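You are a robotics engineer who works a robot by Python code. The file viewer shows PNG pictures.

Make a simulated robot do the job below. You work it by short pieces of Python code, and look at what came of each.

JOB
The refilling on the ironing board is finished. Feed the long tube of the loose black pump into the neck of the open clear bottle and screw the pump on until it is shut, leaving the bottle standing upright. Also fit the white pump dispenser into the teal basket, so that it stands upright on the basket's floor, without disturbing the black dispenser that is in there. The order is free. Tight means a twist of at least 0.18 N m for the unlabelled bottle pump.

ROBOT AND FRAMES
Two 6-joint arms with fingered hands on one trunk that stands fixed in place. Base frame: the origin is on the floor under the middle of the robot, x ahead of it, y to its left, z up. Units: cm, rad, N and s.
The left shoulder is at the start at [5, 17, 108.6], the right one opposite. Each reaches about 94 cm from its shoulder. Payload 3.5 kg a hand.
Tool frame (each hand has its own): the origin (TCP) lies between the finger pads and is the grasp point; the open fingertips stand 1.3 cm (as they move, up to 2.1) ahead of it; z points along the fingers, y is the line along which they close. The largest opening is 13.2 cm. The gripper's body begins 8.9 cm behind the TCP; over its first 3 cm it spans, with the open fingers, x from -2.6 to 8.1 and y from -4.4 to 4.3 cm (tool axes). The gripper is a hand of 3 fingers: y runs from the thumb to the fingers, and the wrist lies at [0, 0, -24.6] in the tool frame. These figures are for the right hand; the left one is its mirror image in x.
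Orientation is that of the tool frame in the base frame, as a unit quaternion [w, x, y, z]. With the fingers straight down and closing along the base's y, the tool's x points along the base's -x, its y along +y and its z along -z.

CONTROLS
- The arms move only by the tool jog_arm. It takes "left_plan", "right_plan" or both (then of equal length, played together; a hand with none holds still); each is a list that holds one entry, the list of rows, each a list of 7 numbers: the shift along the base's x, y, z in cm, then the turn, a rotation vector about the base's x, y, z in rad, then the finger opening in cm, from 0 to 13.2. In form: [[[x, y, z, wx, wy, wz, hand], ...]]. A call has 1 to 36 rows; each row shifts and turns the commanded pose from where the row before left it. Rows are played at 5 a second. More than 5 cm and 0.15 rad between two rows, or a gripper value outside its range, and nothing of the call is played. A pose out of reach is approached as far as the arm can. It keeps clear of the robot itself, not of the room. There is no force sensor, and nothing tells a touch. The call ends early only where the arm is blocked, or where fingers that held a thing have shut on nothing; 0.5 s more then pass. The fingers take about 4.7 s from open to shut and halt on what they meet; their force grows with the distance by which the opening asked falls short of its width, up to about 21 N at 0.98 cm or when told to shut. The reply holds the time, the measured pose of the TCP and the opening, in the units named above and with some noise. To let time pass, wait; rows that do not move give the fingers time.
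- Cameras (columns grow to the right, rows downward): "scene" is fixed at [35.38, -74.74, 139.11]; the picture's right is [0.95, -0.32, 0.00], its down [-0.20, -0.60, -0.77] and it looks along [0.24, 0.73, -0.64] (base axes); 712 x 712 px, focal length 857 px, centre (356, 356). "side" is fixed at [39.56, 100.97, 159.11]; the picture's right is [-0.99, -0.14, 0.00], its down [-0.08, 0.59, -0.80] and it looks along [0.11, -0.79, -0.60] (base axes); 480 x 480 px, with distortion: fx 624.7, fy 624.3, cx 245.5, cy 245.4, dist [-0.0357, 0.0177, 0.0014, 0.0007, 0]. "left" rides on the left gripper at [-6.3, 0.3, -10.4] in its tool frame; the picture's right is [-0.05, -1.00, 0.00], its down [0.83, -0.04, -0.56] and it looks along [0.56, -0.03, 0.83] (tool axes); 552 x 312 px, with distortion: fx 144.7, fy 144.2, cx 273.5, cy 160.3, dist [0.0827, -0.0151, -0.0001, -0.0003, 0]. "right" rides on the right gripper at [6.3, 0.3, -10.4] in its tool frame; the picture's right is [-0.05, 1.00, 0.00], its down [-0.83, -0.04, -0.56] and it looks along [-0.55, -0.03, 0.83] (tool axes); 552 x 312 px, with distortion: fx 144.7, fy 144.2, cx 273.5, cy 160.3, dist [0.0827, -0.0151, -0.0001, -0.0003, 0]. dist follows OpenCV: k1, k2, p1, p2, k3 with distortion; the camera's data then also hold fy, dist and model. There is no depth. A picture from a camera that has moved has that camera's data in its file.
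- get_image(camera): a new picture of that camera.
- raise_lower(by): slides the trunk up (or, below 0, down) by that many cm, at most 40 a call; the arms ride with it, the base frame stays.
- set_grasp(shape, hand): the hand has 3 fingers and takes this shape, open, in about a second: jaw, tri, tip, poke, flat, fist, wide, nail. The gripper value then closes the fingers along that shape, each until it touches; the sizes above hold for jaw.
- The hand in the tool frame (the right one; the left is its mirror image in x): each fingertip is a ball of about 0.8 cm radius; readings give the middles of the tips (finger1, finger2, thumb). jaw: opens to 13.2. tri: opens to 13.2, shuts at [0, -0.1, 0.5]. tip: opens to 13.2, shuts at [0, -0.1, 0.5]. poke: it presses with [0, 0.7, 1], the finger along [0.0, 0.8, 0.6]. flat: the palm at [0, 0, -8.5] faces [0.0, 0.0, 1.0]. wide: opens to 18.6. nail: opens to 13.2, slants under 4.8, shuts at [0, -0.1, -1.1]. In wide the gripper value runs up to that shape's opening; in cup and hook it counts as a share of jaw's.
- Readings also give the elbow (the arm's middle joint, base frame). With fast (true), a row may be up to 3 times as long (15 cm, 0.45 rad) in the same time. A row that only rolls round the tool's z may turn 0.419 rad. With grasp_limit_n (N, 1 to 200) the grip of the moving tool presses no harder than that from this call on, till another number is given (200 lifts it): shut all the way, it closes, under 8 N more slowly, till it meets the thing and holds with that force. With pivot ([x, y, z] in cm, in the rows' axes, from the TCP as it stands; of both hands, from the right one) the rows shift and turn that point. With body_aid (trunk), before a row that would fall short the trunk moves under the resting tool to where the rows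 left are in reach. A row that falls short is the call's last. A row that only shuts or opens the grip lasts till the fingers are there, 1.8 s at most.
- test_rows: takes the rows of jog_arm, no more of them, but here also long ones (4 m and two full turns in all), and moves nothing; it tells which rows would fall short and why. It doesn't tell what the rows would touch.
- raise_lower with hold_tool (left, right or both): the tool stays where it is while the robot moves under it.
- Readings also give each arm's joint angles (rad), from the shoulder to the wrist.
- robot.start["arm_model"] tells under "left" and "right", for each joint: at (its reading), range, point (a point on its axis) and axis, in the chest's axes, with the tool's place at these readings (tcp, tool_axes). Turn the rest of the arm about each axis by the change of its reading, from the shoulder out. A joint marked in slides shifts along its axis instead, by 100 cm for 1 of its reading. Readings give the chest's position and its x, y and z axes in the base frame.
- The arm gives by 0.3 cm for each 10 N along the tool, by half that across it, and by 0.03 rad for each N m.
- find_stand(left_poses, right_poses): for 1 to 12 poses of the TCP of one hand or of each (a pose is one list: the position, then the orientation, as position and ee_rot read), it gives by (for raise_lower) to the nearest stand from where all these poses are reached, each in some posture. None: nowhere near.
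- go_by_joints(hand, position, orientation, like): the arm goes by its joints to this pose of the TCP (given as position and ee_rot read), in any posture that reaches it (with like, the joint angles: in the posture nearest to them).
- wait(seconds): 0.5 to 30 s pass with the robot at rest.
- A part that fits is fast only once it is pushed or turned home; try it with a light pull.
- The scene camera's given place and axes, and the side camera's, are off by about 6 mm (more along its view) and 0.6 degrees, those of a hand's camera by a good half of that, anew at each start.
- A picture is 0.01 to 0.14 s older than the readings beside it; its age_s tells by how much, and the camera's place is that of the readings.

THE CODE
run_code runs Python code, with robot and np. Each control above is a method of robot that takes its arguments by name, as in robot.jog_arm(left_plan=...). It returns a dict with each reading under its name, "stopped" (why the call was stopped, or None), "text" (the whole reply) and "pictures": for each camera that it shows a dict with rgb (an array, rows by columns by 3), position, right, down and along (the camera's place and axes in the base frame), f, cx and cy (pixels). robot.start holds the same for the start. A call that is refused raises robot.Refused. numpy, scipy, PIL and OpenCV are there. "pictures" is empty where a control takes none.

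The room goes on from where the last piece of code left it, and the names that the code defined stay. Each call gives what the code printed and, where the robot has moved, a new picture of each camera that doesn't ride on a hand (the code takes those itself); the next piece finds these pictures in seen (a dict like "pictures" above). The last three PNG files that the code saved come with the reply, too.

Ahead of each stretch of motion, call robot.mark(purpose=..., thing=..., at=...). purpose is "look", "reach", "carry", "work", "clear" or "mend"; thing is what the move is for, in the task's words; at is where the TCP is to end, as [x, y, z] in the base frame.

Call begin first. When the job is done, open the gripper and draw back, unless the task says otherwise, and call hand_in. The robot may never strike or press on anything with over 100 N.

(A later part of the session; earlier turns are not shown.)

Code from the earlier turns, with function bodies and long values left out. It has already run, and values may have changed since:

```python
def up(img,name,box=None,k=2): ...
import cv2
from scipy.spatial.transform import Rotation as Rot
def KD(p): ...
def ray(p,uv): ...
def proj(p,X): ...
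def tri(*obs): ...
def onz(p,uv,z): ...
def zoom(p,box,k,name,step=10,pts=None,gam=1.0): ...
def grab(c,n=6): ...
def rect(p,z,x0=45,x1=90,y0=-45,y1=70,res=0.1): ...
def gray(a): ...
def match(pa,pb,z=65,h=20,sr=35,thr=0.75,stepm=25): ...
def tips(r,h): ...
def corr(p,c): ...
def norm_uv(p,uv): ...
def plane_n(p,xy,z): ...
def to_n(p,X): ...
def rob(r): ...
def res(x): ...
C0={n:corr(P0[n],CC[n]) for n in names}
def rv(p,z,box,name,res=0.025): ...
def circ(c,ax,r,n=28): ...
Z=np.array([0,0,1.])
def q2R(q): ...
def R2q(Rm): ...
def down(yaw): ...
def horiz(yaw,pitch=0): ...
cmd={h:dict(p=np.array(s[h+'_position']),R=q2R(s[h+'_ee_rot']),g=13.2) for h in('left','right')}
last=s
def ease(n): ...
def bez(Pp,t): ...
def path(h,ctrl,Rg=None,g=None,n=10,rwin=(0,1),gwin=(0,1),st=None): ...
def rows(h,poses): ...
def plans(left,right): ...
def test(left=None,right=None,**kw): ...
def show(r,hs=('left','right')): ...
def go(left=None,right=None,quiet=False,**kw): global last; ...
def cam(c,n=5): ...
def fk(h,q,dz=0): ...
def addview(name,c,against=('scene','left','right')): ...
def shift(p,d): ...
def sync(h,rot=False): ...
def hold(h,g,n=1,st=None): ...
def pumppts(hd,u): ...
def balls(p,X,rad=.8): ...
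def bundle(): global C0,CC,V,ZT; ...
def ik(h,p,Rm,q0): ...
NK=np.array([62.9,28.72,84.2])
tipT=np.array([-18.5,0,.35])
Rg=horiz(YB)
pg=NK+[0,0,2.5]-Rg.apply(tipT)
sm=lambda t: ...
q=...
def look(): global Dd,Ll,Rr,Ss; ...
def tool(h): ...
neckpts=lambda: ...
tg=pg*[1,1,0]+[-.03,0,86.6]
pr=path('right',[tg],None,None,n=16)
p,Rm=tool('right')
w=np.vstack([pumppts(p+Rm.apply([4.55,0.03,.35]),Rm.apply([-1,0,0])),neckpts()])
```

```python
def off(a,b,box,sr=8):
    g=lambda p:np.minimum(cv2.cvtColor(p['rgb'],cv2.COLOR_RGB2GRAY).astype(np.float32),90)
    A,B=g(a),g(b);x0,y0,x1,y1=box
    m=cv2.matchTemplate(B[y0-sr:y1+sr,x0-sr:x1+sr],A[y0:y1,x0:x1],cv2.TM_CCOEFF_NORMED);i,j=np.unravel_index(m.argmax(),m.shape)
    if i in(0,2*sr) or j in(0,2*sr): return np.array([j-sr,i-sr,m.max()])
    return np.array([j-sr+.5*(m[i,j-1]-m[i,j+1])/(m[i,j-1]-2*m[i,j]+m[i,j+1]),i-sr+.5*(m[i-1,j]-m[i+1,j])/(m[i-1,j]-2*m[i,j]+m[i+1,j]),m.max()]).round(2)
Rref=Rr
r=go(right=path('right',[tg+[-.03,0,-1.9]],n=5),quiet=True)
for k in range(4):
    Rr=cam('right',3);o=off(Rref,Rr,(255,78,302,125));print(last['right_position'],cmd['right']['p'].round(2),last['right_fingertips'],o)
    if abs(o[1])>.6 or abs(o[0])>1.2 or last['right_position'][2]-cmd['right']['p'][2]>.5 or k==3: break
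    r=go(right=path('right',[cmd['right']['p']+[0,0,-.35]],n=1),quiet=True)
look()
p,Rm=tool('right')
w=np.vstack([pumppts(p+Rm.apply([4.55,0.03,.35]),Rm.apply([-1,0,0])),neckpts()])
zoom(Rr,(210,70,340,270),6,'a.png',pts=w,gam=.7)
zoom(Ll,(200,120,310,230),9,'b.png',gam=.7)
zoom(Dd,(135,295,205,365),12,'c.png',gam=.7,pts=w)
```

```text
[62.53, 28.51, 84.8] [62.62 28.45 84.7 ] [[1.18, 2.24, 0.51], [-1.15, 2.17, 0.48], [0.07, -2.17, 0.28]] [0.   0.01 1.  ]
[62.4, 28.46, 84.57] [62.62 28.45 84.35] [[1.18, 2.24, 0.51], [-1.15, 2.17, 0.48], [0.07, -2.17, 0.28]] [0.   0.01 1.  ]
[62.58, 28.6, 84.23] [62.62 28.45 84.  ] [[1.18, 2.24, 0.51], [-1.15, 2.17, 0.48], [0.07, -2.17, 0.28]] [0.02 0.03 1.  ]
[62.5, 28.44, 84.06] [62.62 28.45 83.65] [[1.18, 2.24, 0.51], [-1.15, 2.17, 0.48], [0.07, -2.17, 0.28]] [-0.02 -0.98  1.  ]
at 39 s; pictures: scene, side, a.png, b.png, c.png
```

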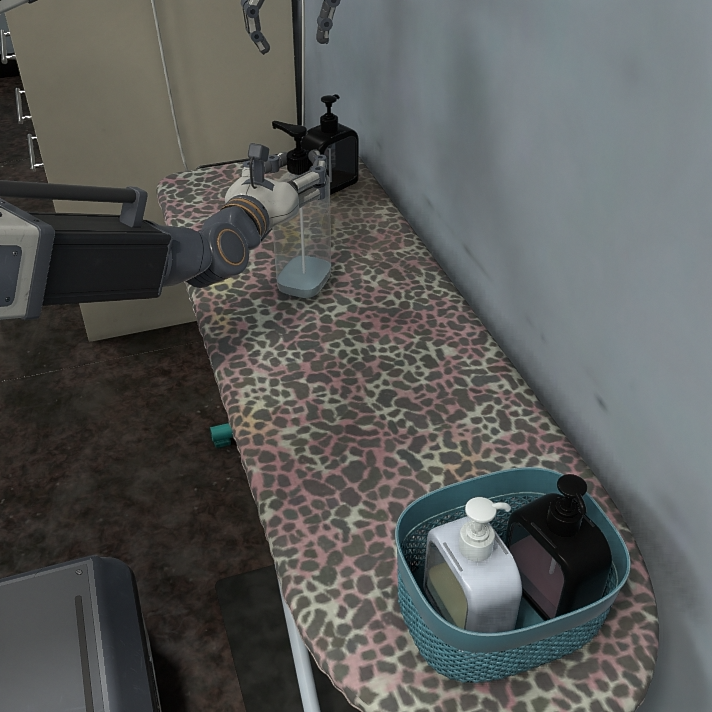

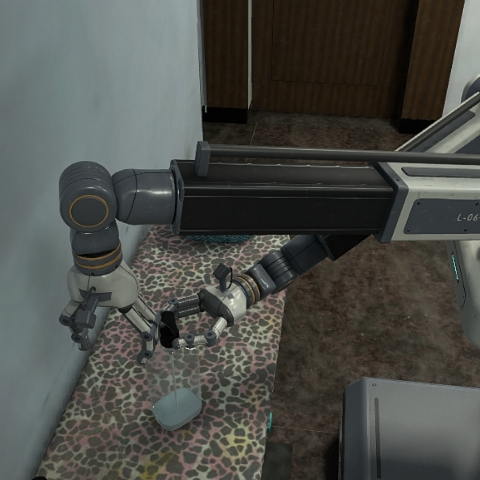

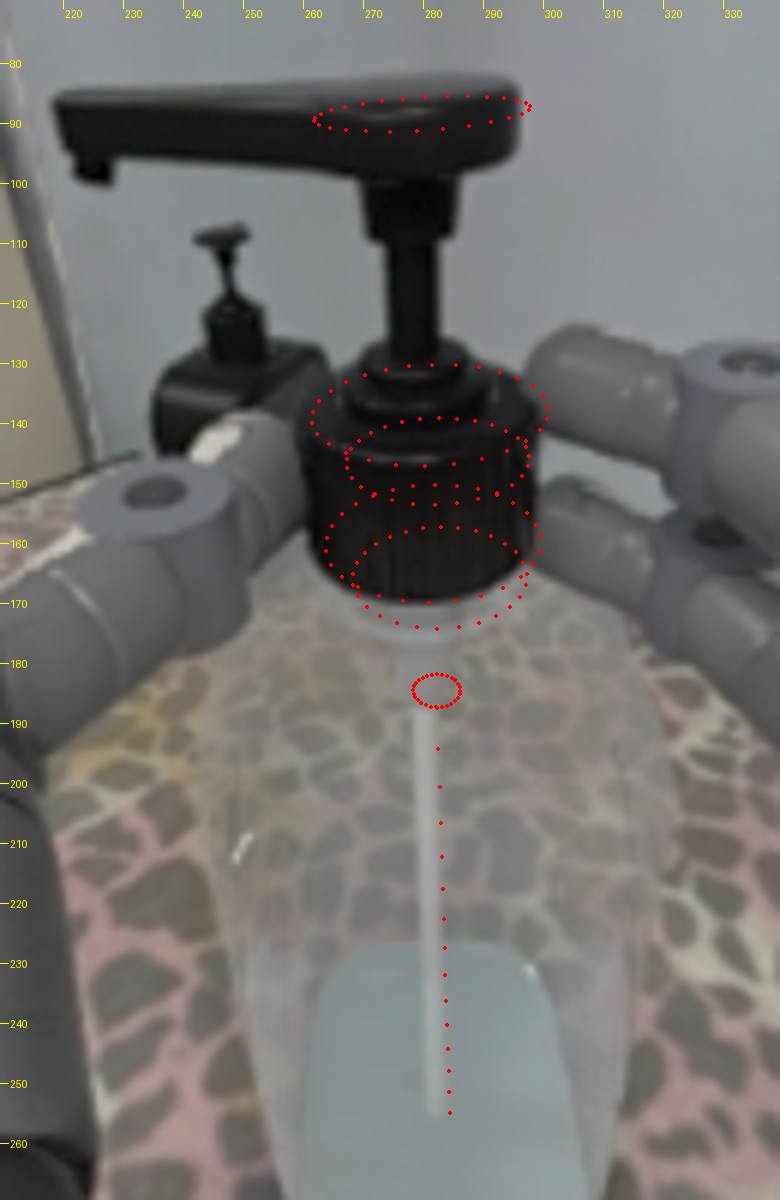

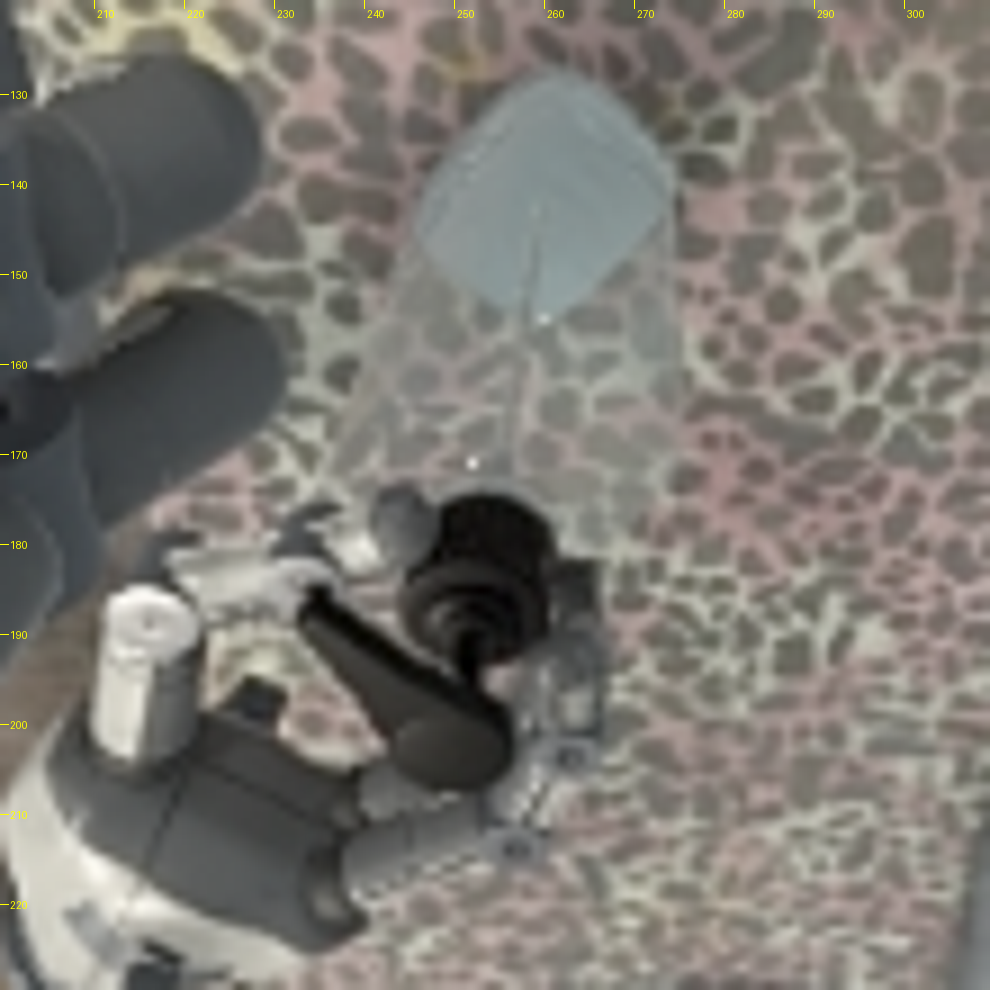

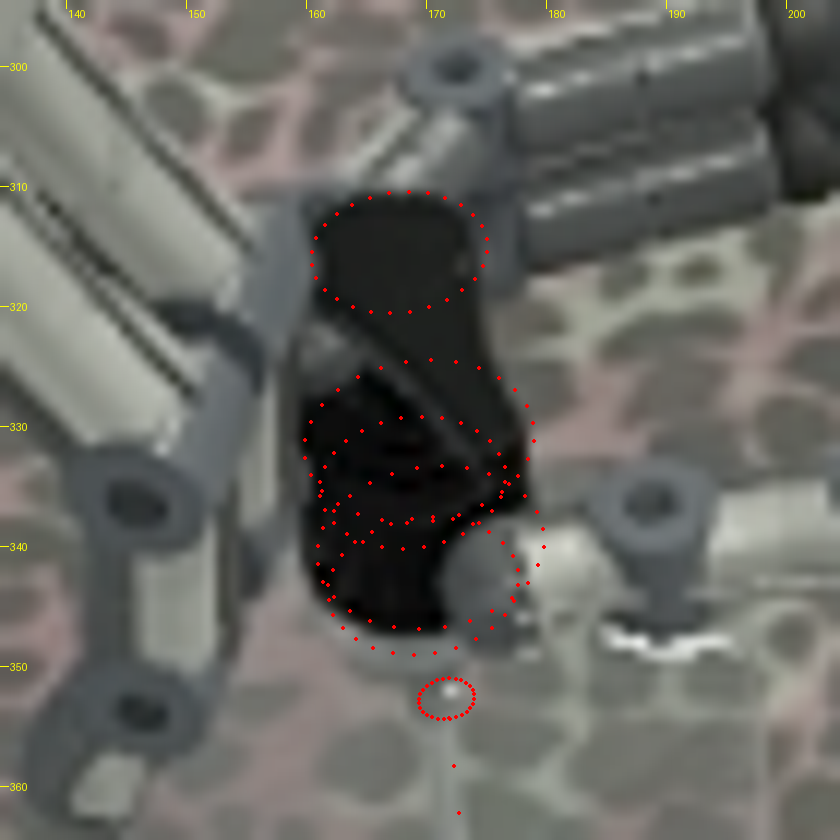

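```python
rv(Dd,65.8,(54,72,20,38),'a.png',.03);rv(Rr,65.8,(54,72,20,38),'b.png',.03)
for c in (C0['side'],Ll):
    a=rect(c,65.8,54,72,20,38,res=.03).astype(float)
    m=((a[...,2]-a[...,0]>9)&(a[...,1]>np.median(a[280:320,280:320,1])-14)).astype(np.uint8)
    m=cv2.morphologyEx(m,cv2.MORPH_OPEN,np.ones((15,15)));cs,_=cv2.findContours(m,0,1);c_=max(cs,key=cv2.contourArea)
    (cx,cy),(w_,h_),an=cv2.minAreaRect(c_);print(54+cy*.03,20+cx*.03,w_*.03,h_*.03,an)
pr=path('right',[cmd['right']['p']+[0,0,.25]],None,6.0,n=1)+hold('right',10.6,1,dict(cmd['right'],p=cmd['right']['p']+[0,0,.25]))
pb=np.array([62.7,28.45,74.5])
pr2=path('right',[pb],None,10.6,n=10,st=pr[-1])
pl2=path('left',[[64,32,95.5],[63.05,28.68,91.5]],None,6.0,n=10)
test(hold('left',7.0,2)+pl2,pr+pr2)
```

```text
63.003710632324214 28.781649475097655 8.424028930664063 6.6640283203125 39.47246170043945
63.40808441162109 28.643117370605466 8.47147705078125 5.383338317871093 35.21759033203125
left_plan 12 max step 2.24 0.0
right_plan 12 max step 1.34 0.0
right hand would fall short: row 9, 10, 11 (row 9: the arm would meet the robot's body; short by 1.0 cm and 0.0 rad; the last pose is in reach with the trunk moved by -5.0 cm; with body_aid the robot looks for a place from which the rows are in reach)
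left fingertips at the last pose, as now bent (base frame): [[58.8, 30.0, 91.2], [58.6, 27.6, 91.2], [67.3, 28.6, 91.3]]
right fingertips at the last pose, as now bent (base frame): [[64.6, 27.5, 75.9], [64.6, 27.5, 73.5], [61.1, 30.2, 74.7]]
at 39 s; pictures: scene, side, a.png, b.png
```

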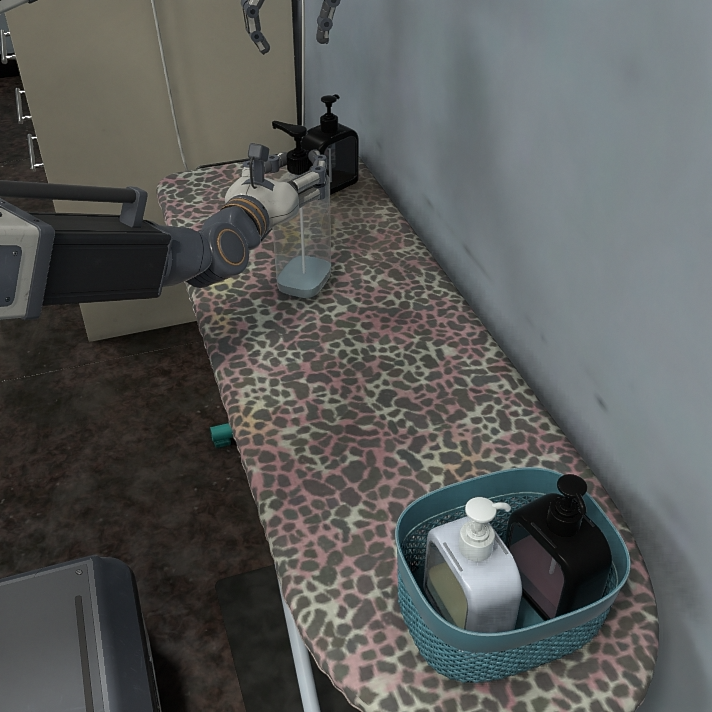

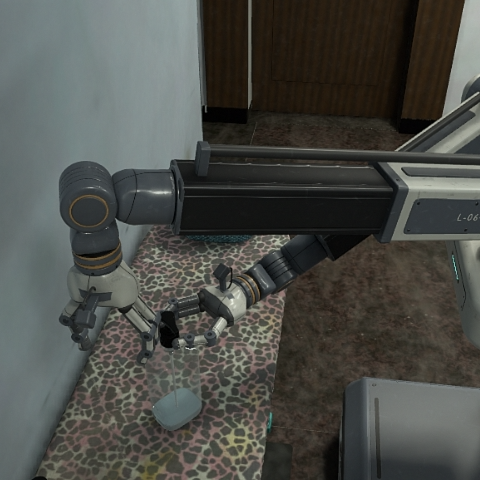

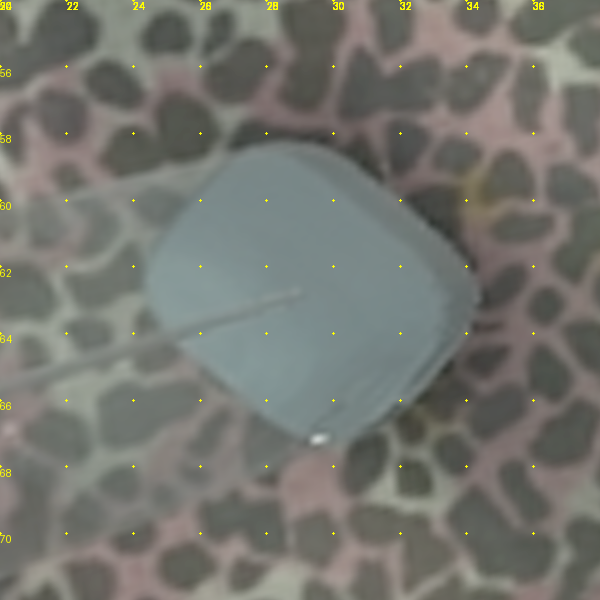

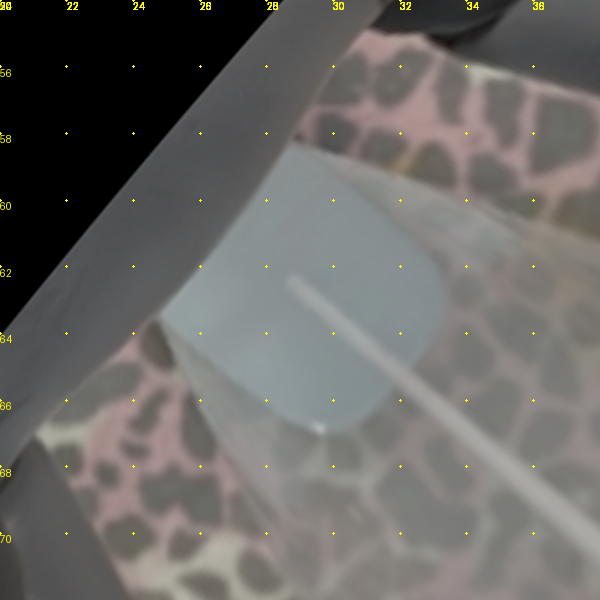

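```python
robot.mark(purpose='clear',thing='loose black pump',at=[62.6,28.45,83.9])
r=go(right=pr)
if r['right_gripper_width']<10.2: r=go(right=hold('right',10.6,1))
assert r['right_gripper_width']>10.2
robot.mark(purpose='reach',thing='open clear bottle',at=[62.7,28.45,73.8])
r=robot.raise_lower(by=-5);last=r
for h in cmd: cmd[h]['p']=cmd[h]['p']-[0,0,5]
show(r)
pb=np.array([62.7,28.45,73.8])
pr2=path('right',[pb],None,9.0,n=9)
pl2=path('left',[[63.5,36,90.8],[63.05,28.68,90.5]],None,6.0,n=9)
test(pl2,pr2)
look()
zoom(Rr,(150,0,400,290),4,'a.png',gam=.7)
```

```text
t 40.6 stopped None chest [0.04, 0.03, 108.53]
left [66.39, 43.04, 95.72] dp [-0.11  0.04  0.22] dR [0.0014 0.0014 0.001 ] w 6.97 
  tips [[-1.19, 4.17, 0.53], [1.2, 4.24, 0.49], [-0.02, -4.45, 0.37]] q [0.4, 1.749, 0.0, 0.255, -0.002, -1.747, 2.719]
right [62.46, 28.43, 84.1] dp [-0.16 -0.02  0.2 ] dR [-0.0056  0.002   0.0011] w 10.57 
  tips [[1.24, 6.05, 0.64], [-1.2, 6.12, 0.53], [-0.02, -6.26, 0.39]] q [-0.567, 1.114, 0.0, 0.131, 2.505, -0.545, -1.011]
t 41.8 stopped None chest [0.08, 0.11, 103.61]
left [66.31, 43.16, 90.8] dp [-0.19  0.16  0.3 ] dR [0.0014 0.0014 0.001 ] w 6.97 
  tips [[-1.19, 4.17, 0.53], [1.2, 4.24, 0.49], [-0.02, -4.45, 0.37]] q [0.401, 1.747, 0.0, 0.255, -0.002, -1.747, 2.719]
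right [62.58, 28.53, 79.09] dp [-0.04  0.08  0.19] dR [-0.0063  0.0001 -0.0008] w 10.58 
  tips [[1.24, 6.05, 0.64], [-1.2, 6.12, 0.53], [-0.02, -6.26, 0.39]] q [-0.565, 1.114, 0.0, 0.131, 2.505, -0.546, -1.011]
left_plan 9 max step 2.47 0.0
right_plan 9 max step 0.85 0.0
every row is in reach
left fingertips at the last pose, as now bent (base frame): [[58.7, 30.0, 90.2], [58.5, 27.6, 90.2], [67.2, 28.6, 90.3]]
right fingertips at the last pose, as now bent (base frame): [[67.6, 25.2, 75.2], [67.6, 25.1, 72.8], [57.9, 32.9, 74.0]]
at 42 s; pictures: scene, side, a.png
```

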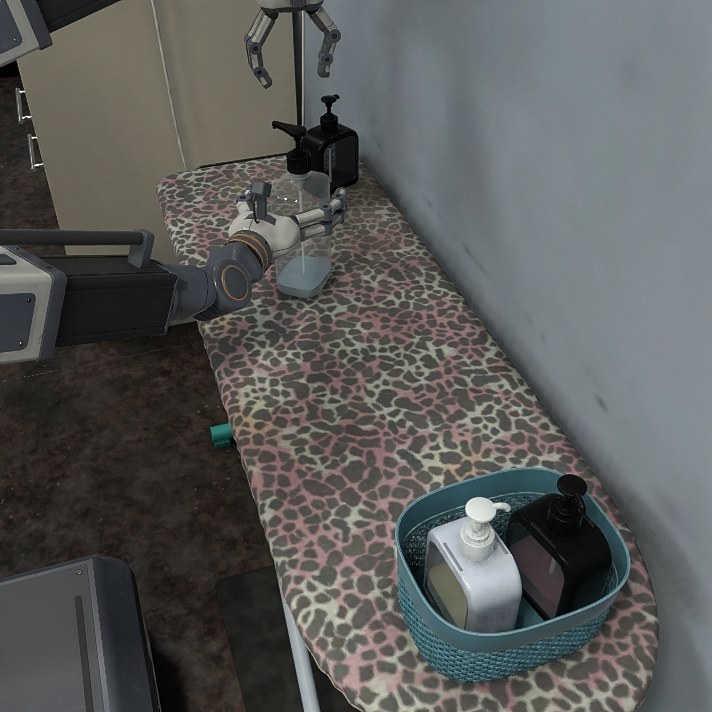

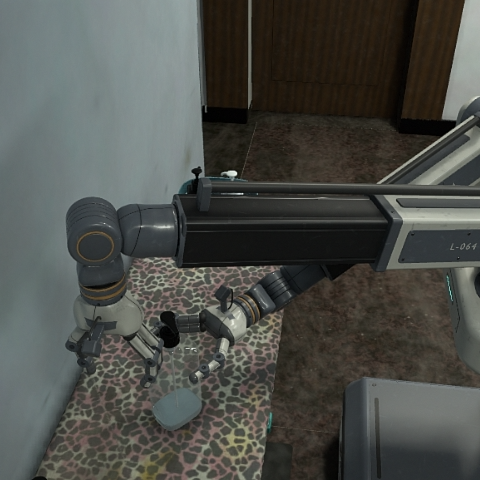

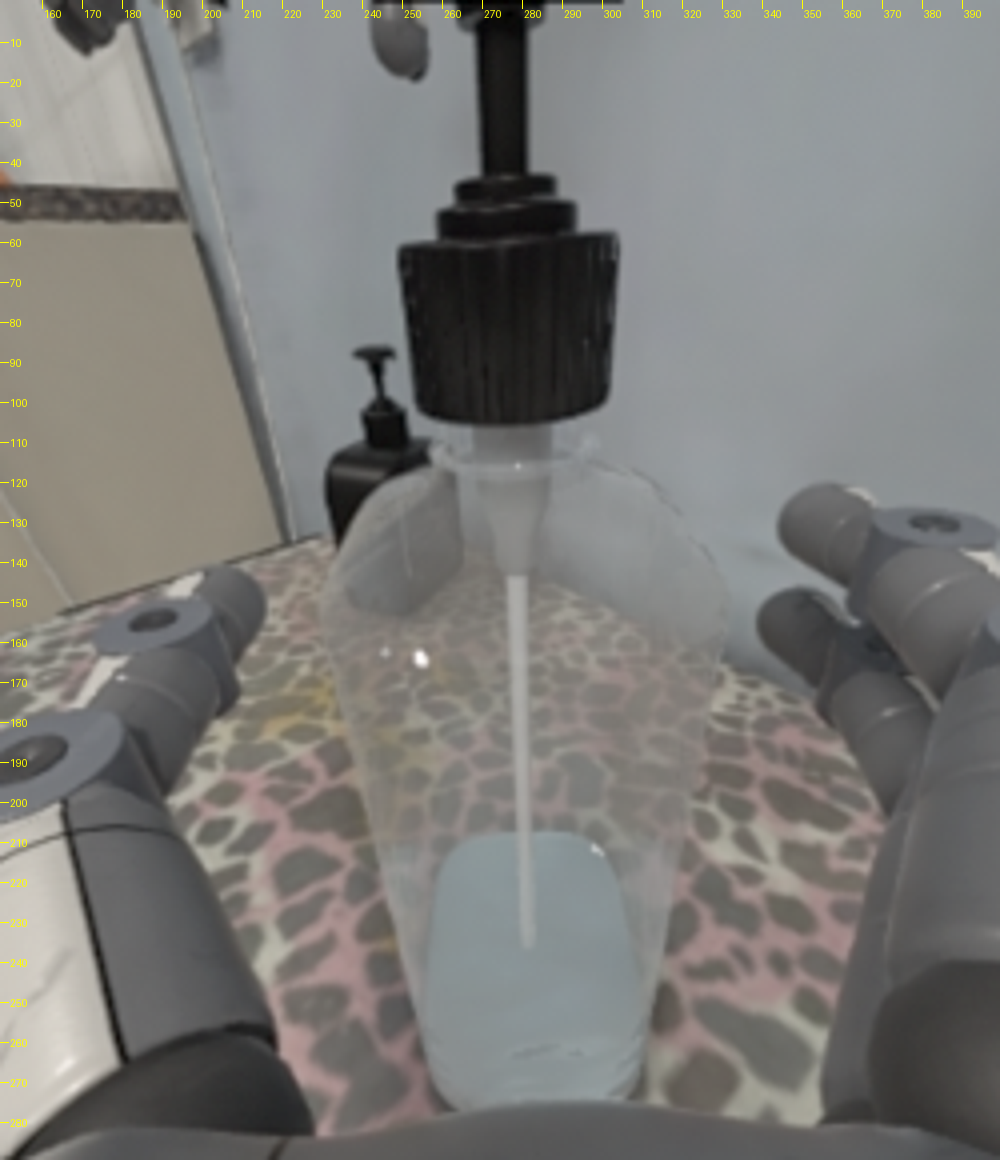

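```python
Sseat,Dseat,Rseat=Ss,Dd,Rr
pb=np.array([62.65,28.43,73.8])
pr2=path('right',[pb],None,8.3,n=9)
r=go(pl2,pr2,quiet=True)
r=go(right=hold('right',5.0,2),grasp_limit_n=200)
look()
pp=lambda z: np.vstack([circ([*NK[:2],z+d],Z,r_) for d,r_ in[(0,1.65),(2.2,1.65),(5.7,1.2)]])
zoom(Rr,(150,0,400,290),4,'a.png',gam=.7,pts=pp(82.95))
zoom(Ll,(210,70,340,200),8,'b.png',gam=.6,pts=pp(82.95))
zoom(Ss,(240,60,360,310),5,'c.png',gam=.7,pts=pp(82.95))
```

```text
t 45.1 stopped None chest [0.08, 0.1, 103.6]
left [62.67, 28.75, 90.73] dp [-0.38  0.07  0.23] dR [0.0014 0.0014 0.001 ] w 5.99 
  tips [[-1.26, 3.85, 0.42], [1.18, 3.78, 0.61], [-0.02, -3.92, 0.33]] q [0.199, 1.768, 0.0, 0.18, -0.002, -1.768, 2.922]
right [62.49, 28.46, 73.96] dp [-0.16  0.03  0.16] dR [-0.005   0.0008 -0.002 ] w 6.08 
  tips [[1.15, 3.92, 0.51], [-1.2, 3.83, 0.45], [0.01, -4.04, 0.37]] q [-0.565, 1.033, 0.0, 0.155, 2.574, -0.613, -1.094]
at 45 s; pictures: scene, side, a.png, b.png, c.png
```

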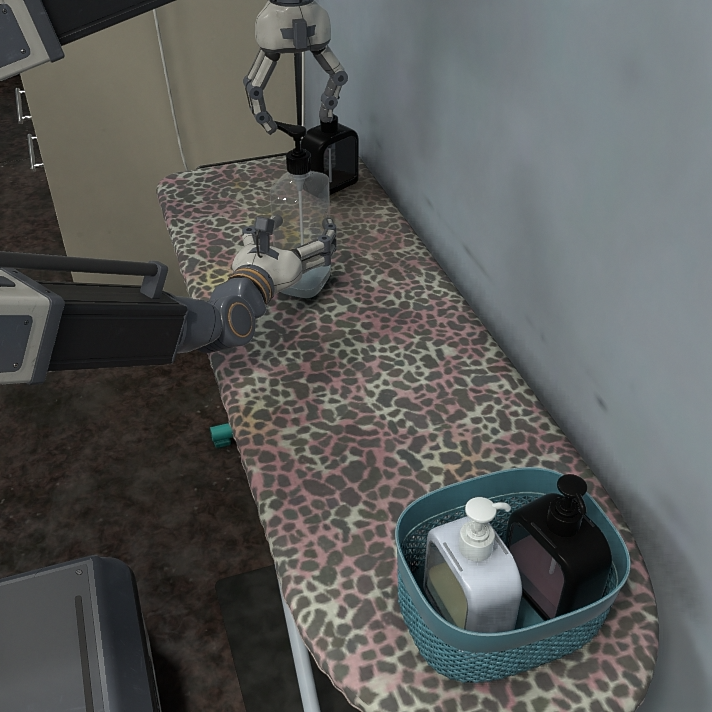

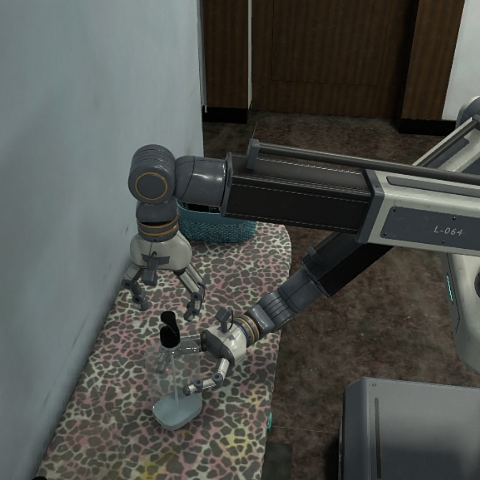

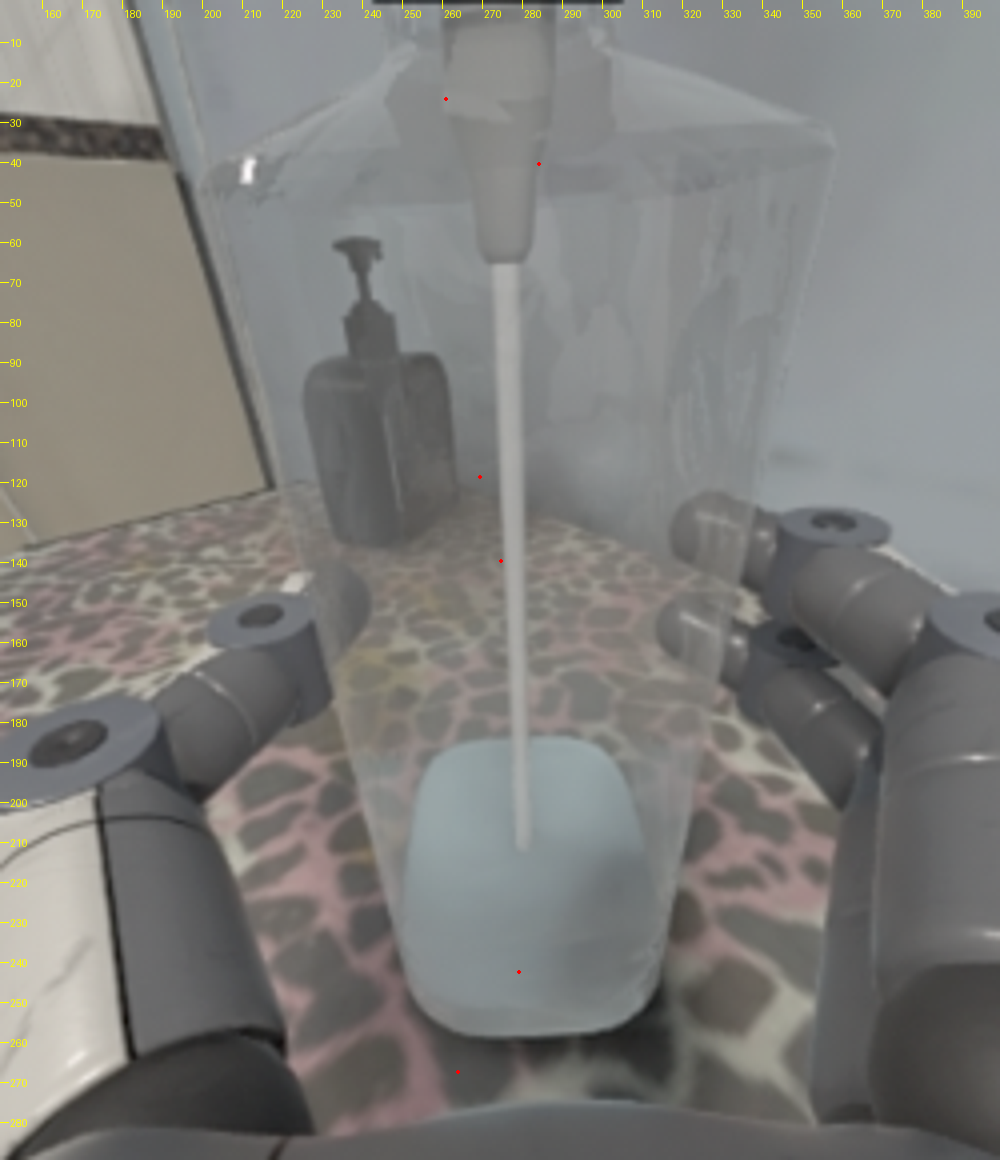

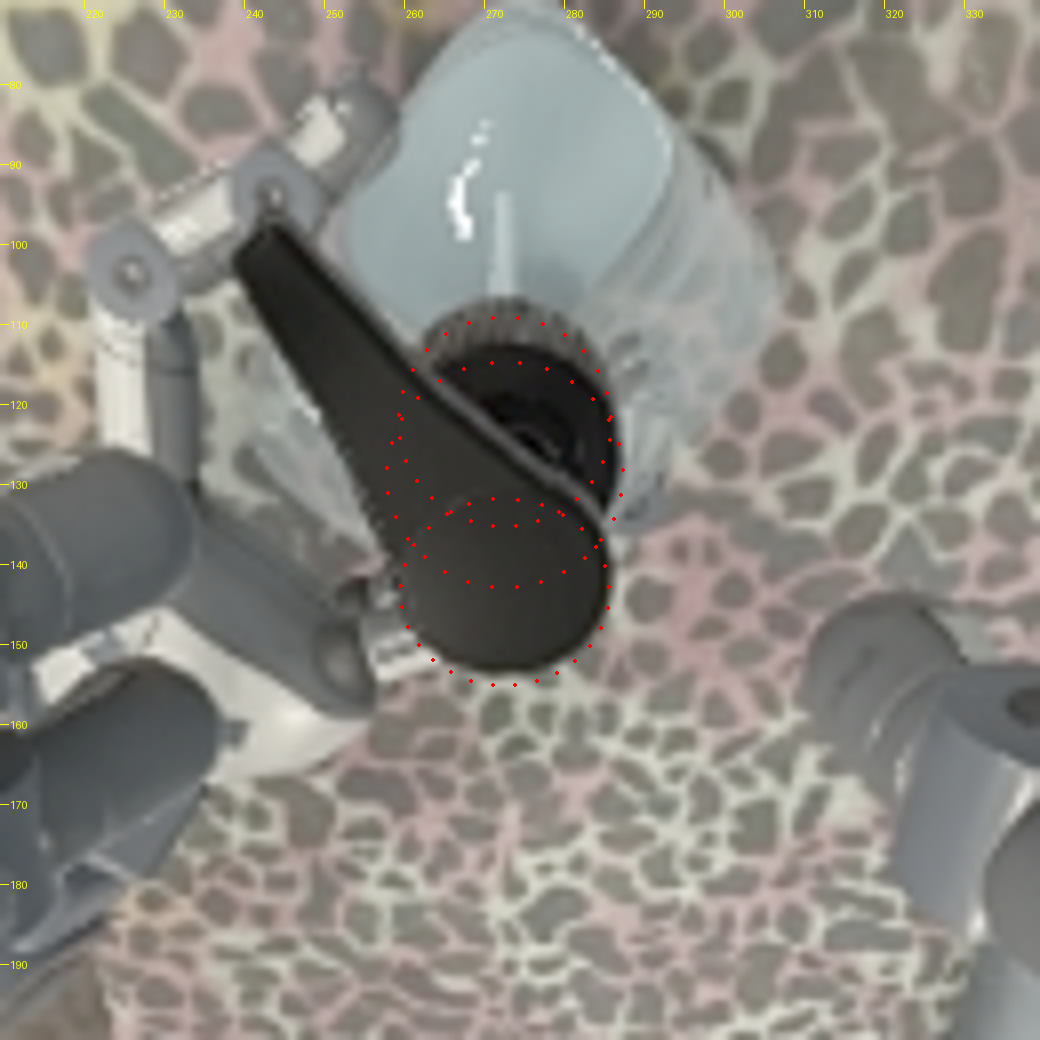

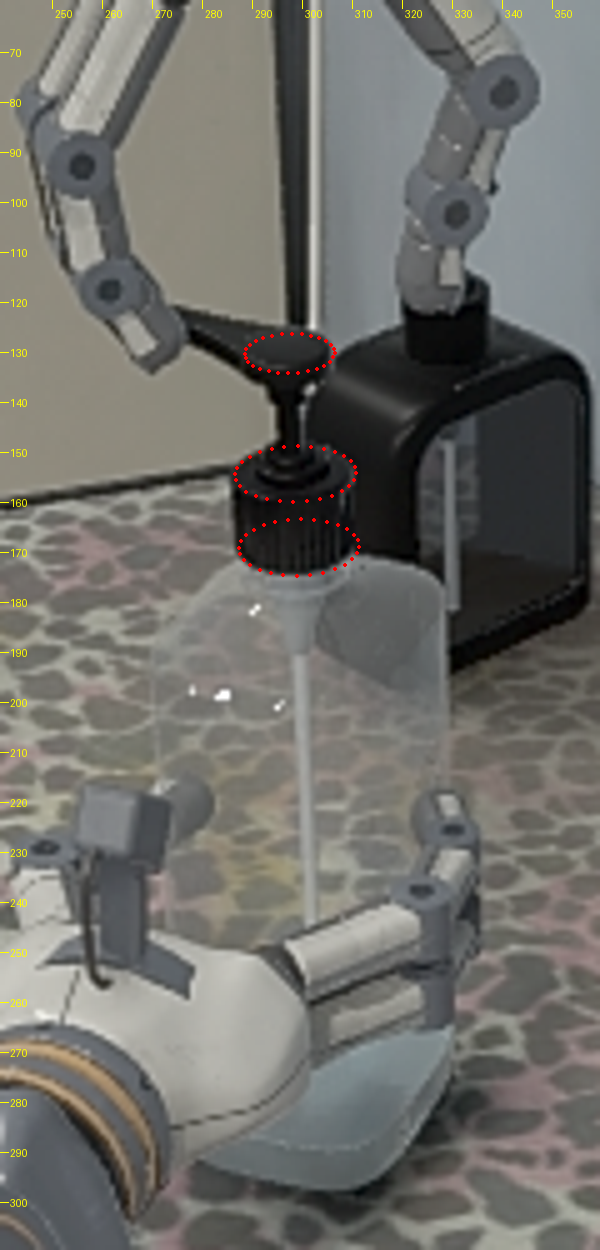

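```python
AX=np.array([62.85,28.9,0])
robot.mark(purpose='reach',thing='collar of the black pump',at=[63.15,28.9,84.6])
pl=path('left',[[63.4,28.82,84.4]],None,4.4,n=7,gwin=(.4,1))
r=go(left=pl)
look()
pp=lambda z: np.vstack([circ([*AX[:2],z+d],Z,r_) for d,r_ in[(0,1.65),(2.2,1.65),(5.7,1.2)]])
zoom(Ll,(190,90,340,220),7,'b.png',gam=.6,pts=np.vstack([pp(82.95),balls(Ll,tips(r,'left'))]))
zoom(Ss,(240,90,360,210),8,'c.png',gam=.7,pts=pp(82.95))
```

```text
t 47.0 stopped None chest [0.08, 0.1, 103.6]
left [63.1, 28.78, 84.63] dp [-0.3  -0.04  0.23] dR [0.0014 0.0014 0.001 ] w 4.29 
  tips [[-1.22, 2.98, 0.62], [1.2, 3.0, 0.49], [0.01, -3.12, 0.42]] q [0.199, 1.669, 0.0, 0.176, -0.002, -1.669, 2.922]
right [62.49, 28.45, 73.96] dp [-0.16  0.02  0.16] dR [-0.0056  0.002   0.0011] w 6.09 
  tips [[1.15, 3.92, 0.51], [-1.19, 3.78, 0.5], [0.01, -4.04, 0.37]] q [-0.565, 1.033, 0.0, 0.155, 2.573, -0.613, -1.094]
at 47 s; pictures: scene, side, b.png, c.png
```

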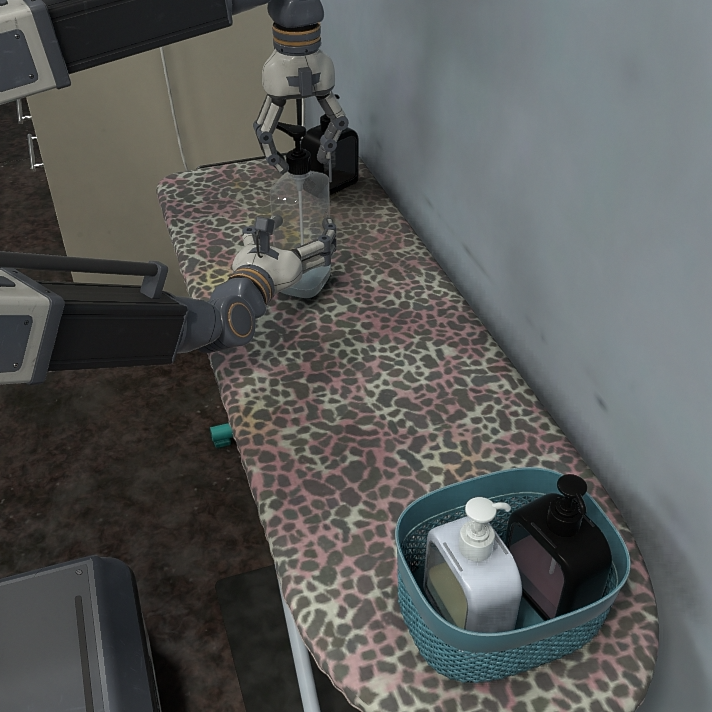

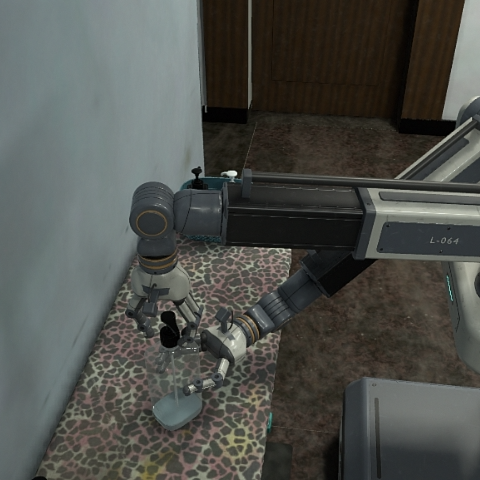

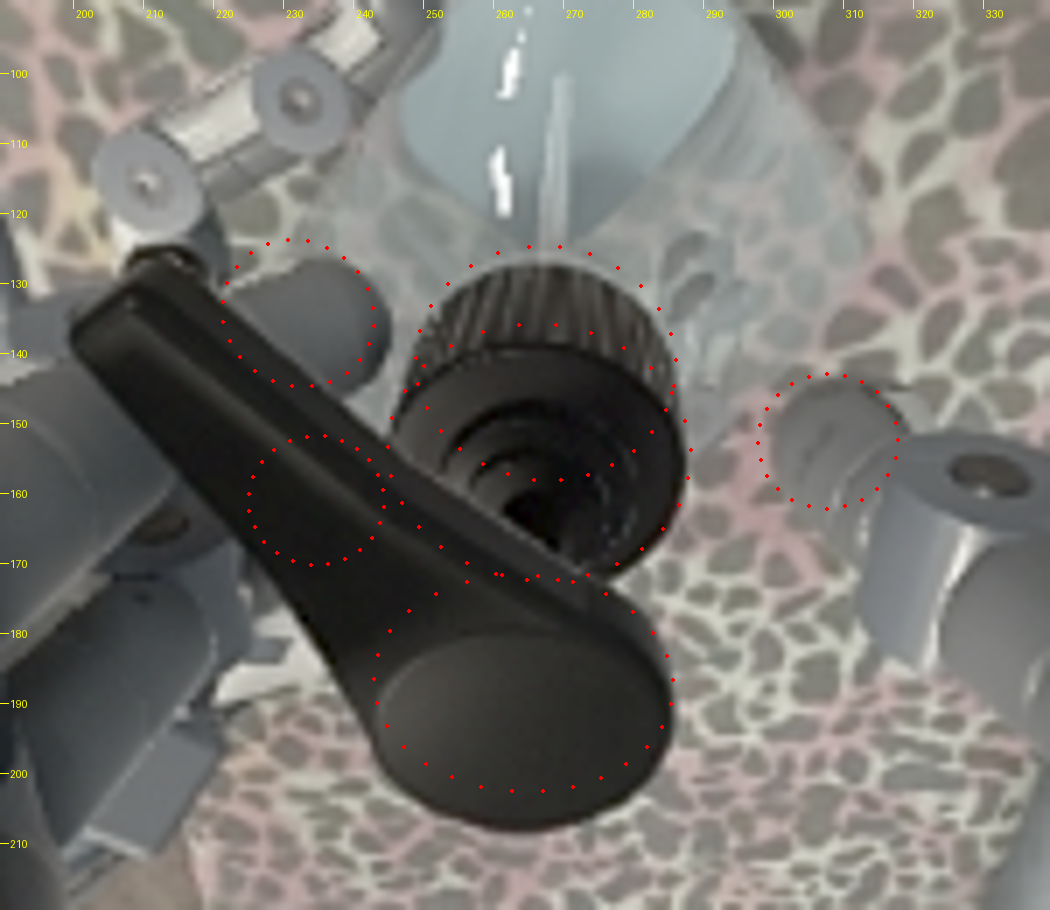

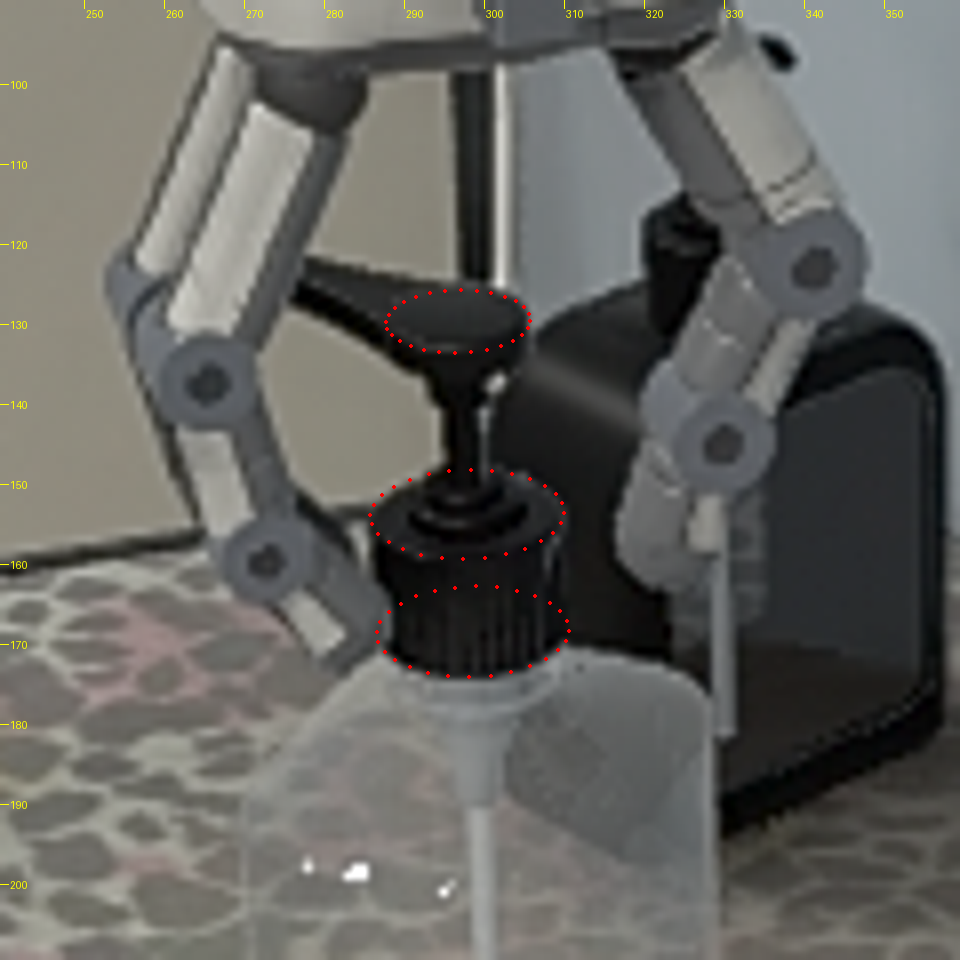

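```python
robot.mark(purpose='work',thing='screw the black pump onto the clear bottle',at=[62.9,28.9,84.2])
r=go(left=hold('left',1.2,2))
look();Lg,Rg0,Sg=Ll,Rr,Ss
def off2(a,b,box,sr=14):
    g=lambda p:cv2.cvtColor(p['rgb'],cv2.COLOR_RGB2GRAY).astype(np.float32)
    A,B=g(a),g(b);x0,y0,x1,y1=box
    m=cv2.matchTemplate(B[y0-sr:y1+sr,x0-sr:x1+sr],A[y0:y1,x0:x1],cv2.TM_CCOEFF_NORMED);i,j=np.unravel_index(m.argmax(),m.shape)
    if i in(0,2*sr) or j in(0,2*sr): return np.array([j-sr,i-sr,m.max()])
    return np.array([j-sr+.5*(m[i,j-1]-m[i,j+1])/(m[i,j-1]-2*m[i,j]+m[i,j+1]),i-sr+.5*(m[i-1,j]-m[i+1,j])/(m[i-1,j]-2*m[i,j]+m[i+1,j]),m.max()]).round(2)
cT=np.array([0,.3,0]);turned=0
def screw(ang,n,pitch=.33,extra=0):
    c=cmd['left'];ax=c['p']+c['R'].apply(cT);o=[]
    for e in (ease(n) if n>3 else np.arange(1,n+1)/n):
        Rm=Rot.from_rotvec([0,0,-ang*e])*c['R'];o.append(dict(p=ax-Rm.apply(cT)-Z*e*(pitch*ang/2/np.pi+extra),R=Rm,g=c['g']))
    return o
def state():
    print('turned',round(turned,2),'nozzle',off(Lg,Ll,(215,140,262,178),12),'housing',off2(Rg0,Rr,(264,55,288,76)),'liquid',off2(Rg0,Rr,(250,178,310,196),6),off2(Rg0,Rr,(250,248,315,264),6))
zoom(Ll,(170,90,340,220),5,'a.png',gam=.6)
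r=go(left=screw(1.5,7,extra=.08));turned+=1.5
look();state()
zoom(Ll,(170,90,340,220),5,'b.png',gam=.6)
zoom(Rr,(150,0,400,290),4,'c.png',gam=.7)
```

```text
t 48.3 stopped None chest [0.08, 0.09, 103.6]
left [63.07, 28.78, 84.59] dp [-0.33 -0.04  0.19] dR [0.     0.0028 0.001 ] w 2.71 
  tips [[-1.21, 2.09, 0.41], [1.21, 2.11, 0.45], [-0.04, -1.91, 0.3]] q [0.199, 1.667, 0.0, 0.176, -0.002, -1.669, 2.92]
right [62.55, 28.47, 73.99] dp [-0.1   0.04  0.19] dR [-0.0031  0.0032  0.0011] w 6.1 
  tips [[1.15, 3.92, 0.51], [-1.25, 3.92, 0.47], [0.02, -3.86, 0.35]] q [-0.565, 1.033, 0.0, 0.157, 2.573, -0.611, -1.089]
t 50.1 stopped None chest [0.06, 0.09, 103.61]
left [62.78, 28.44, 84.41] dp [-0.34 -0.09  0.17] dR [-0.0021  0.0039  0.002 ] w 2.66 
  tips [[-1.15, 2.04, 0.49], [1.21, 2.11, 0.45], [-0.04, -1.91, 0.3]] q [0.197, 1.665, 0.0, 0.173, 0.002, -1.669, 1.426]
right [62.53, 28.45, 73.98] dp [-0.12  0.02  0.18] dR [-0.0025  0.002  -0.002 ] w 6.1 
  tips [[1.15, 3.92, 0.51], [-1.25, 3.92, 0.47], [0.02, -3.86, 0.35]] q [-0.565, 1.033, 0.0, 0.157, 2.574, -0.611, -1.093]
turned 1.5 nozzle [-0.77  0.79  0.75] housing [0.02 1.72 0.98] liquid [-0.03 -0.16  1.  ] [-0.09 -0.28  0.99]
at 50 s; pictures: scene, side, a.png, b.png, c.png
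```

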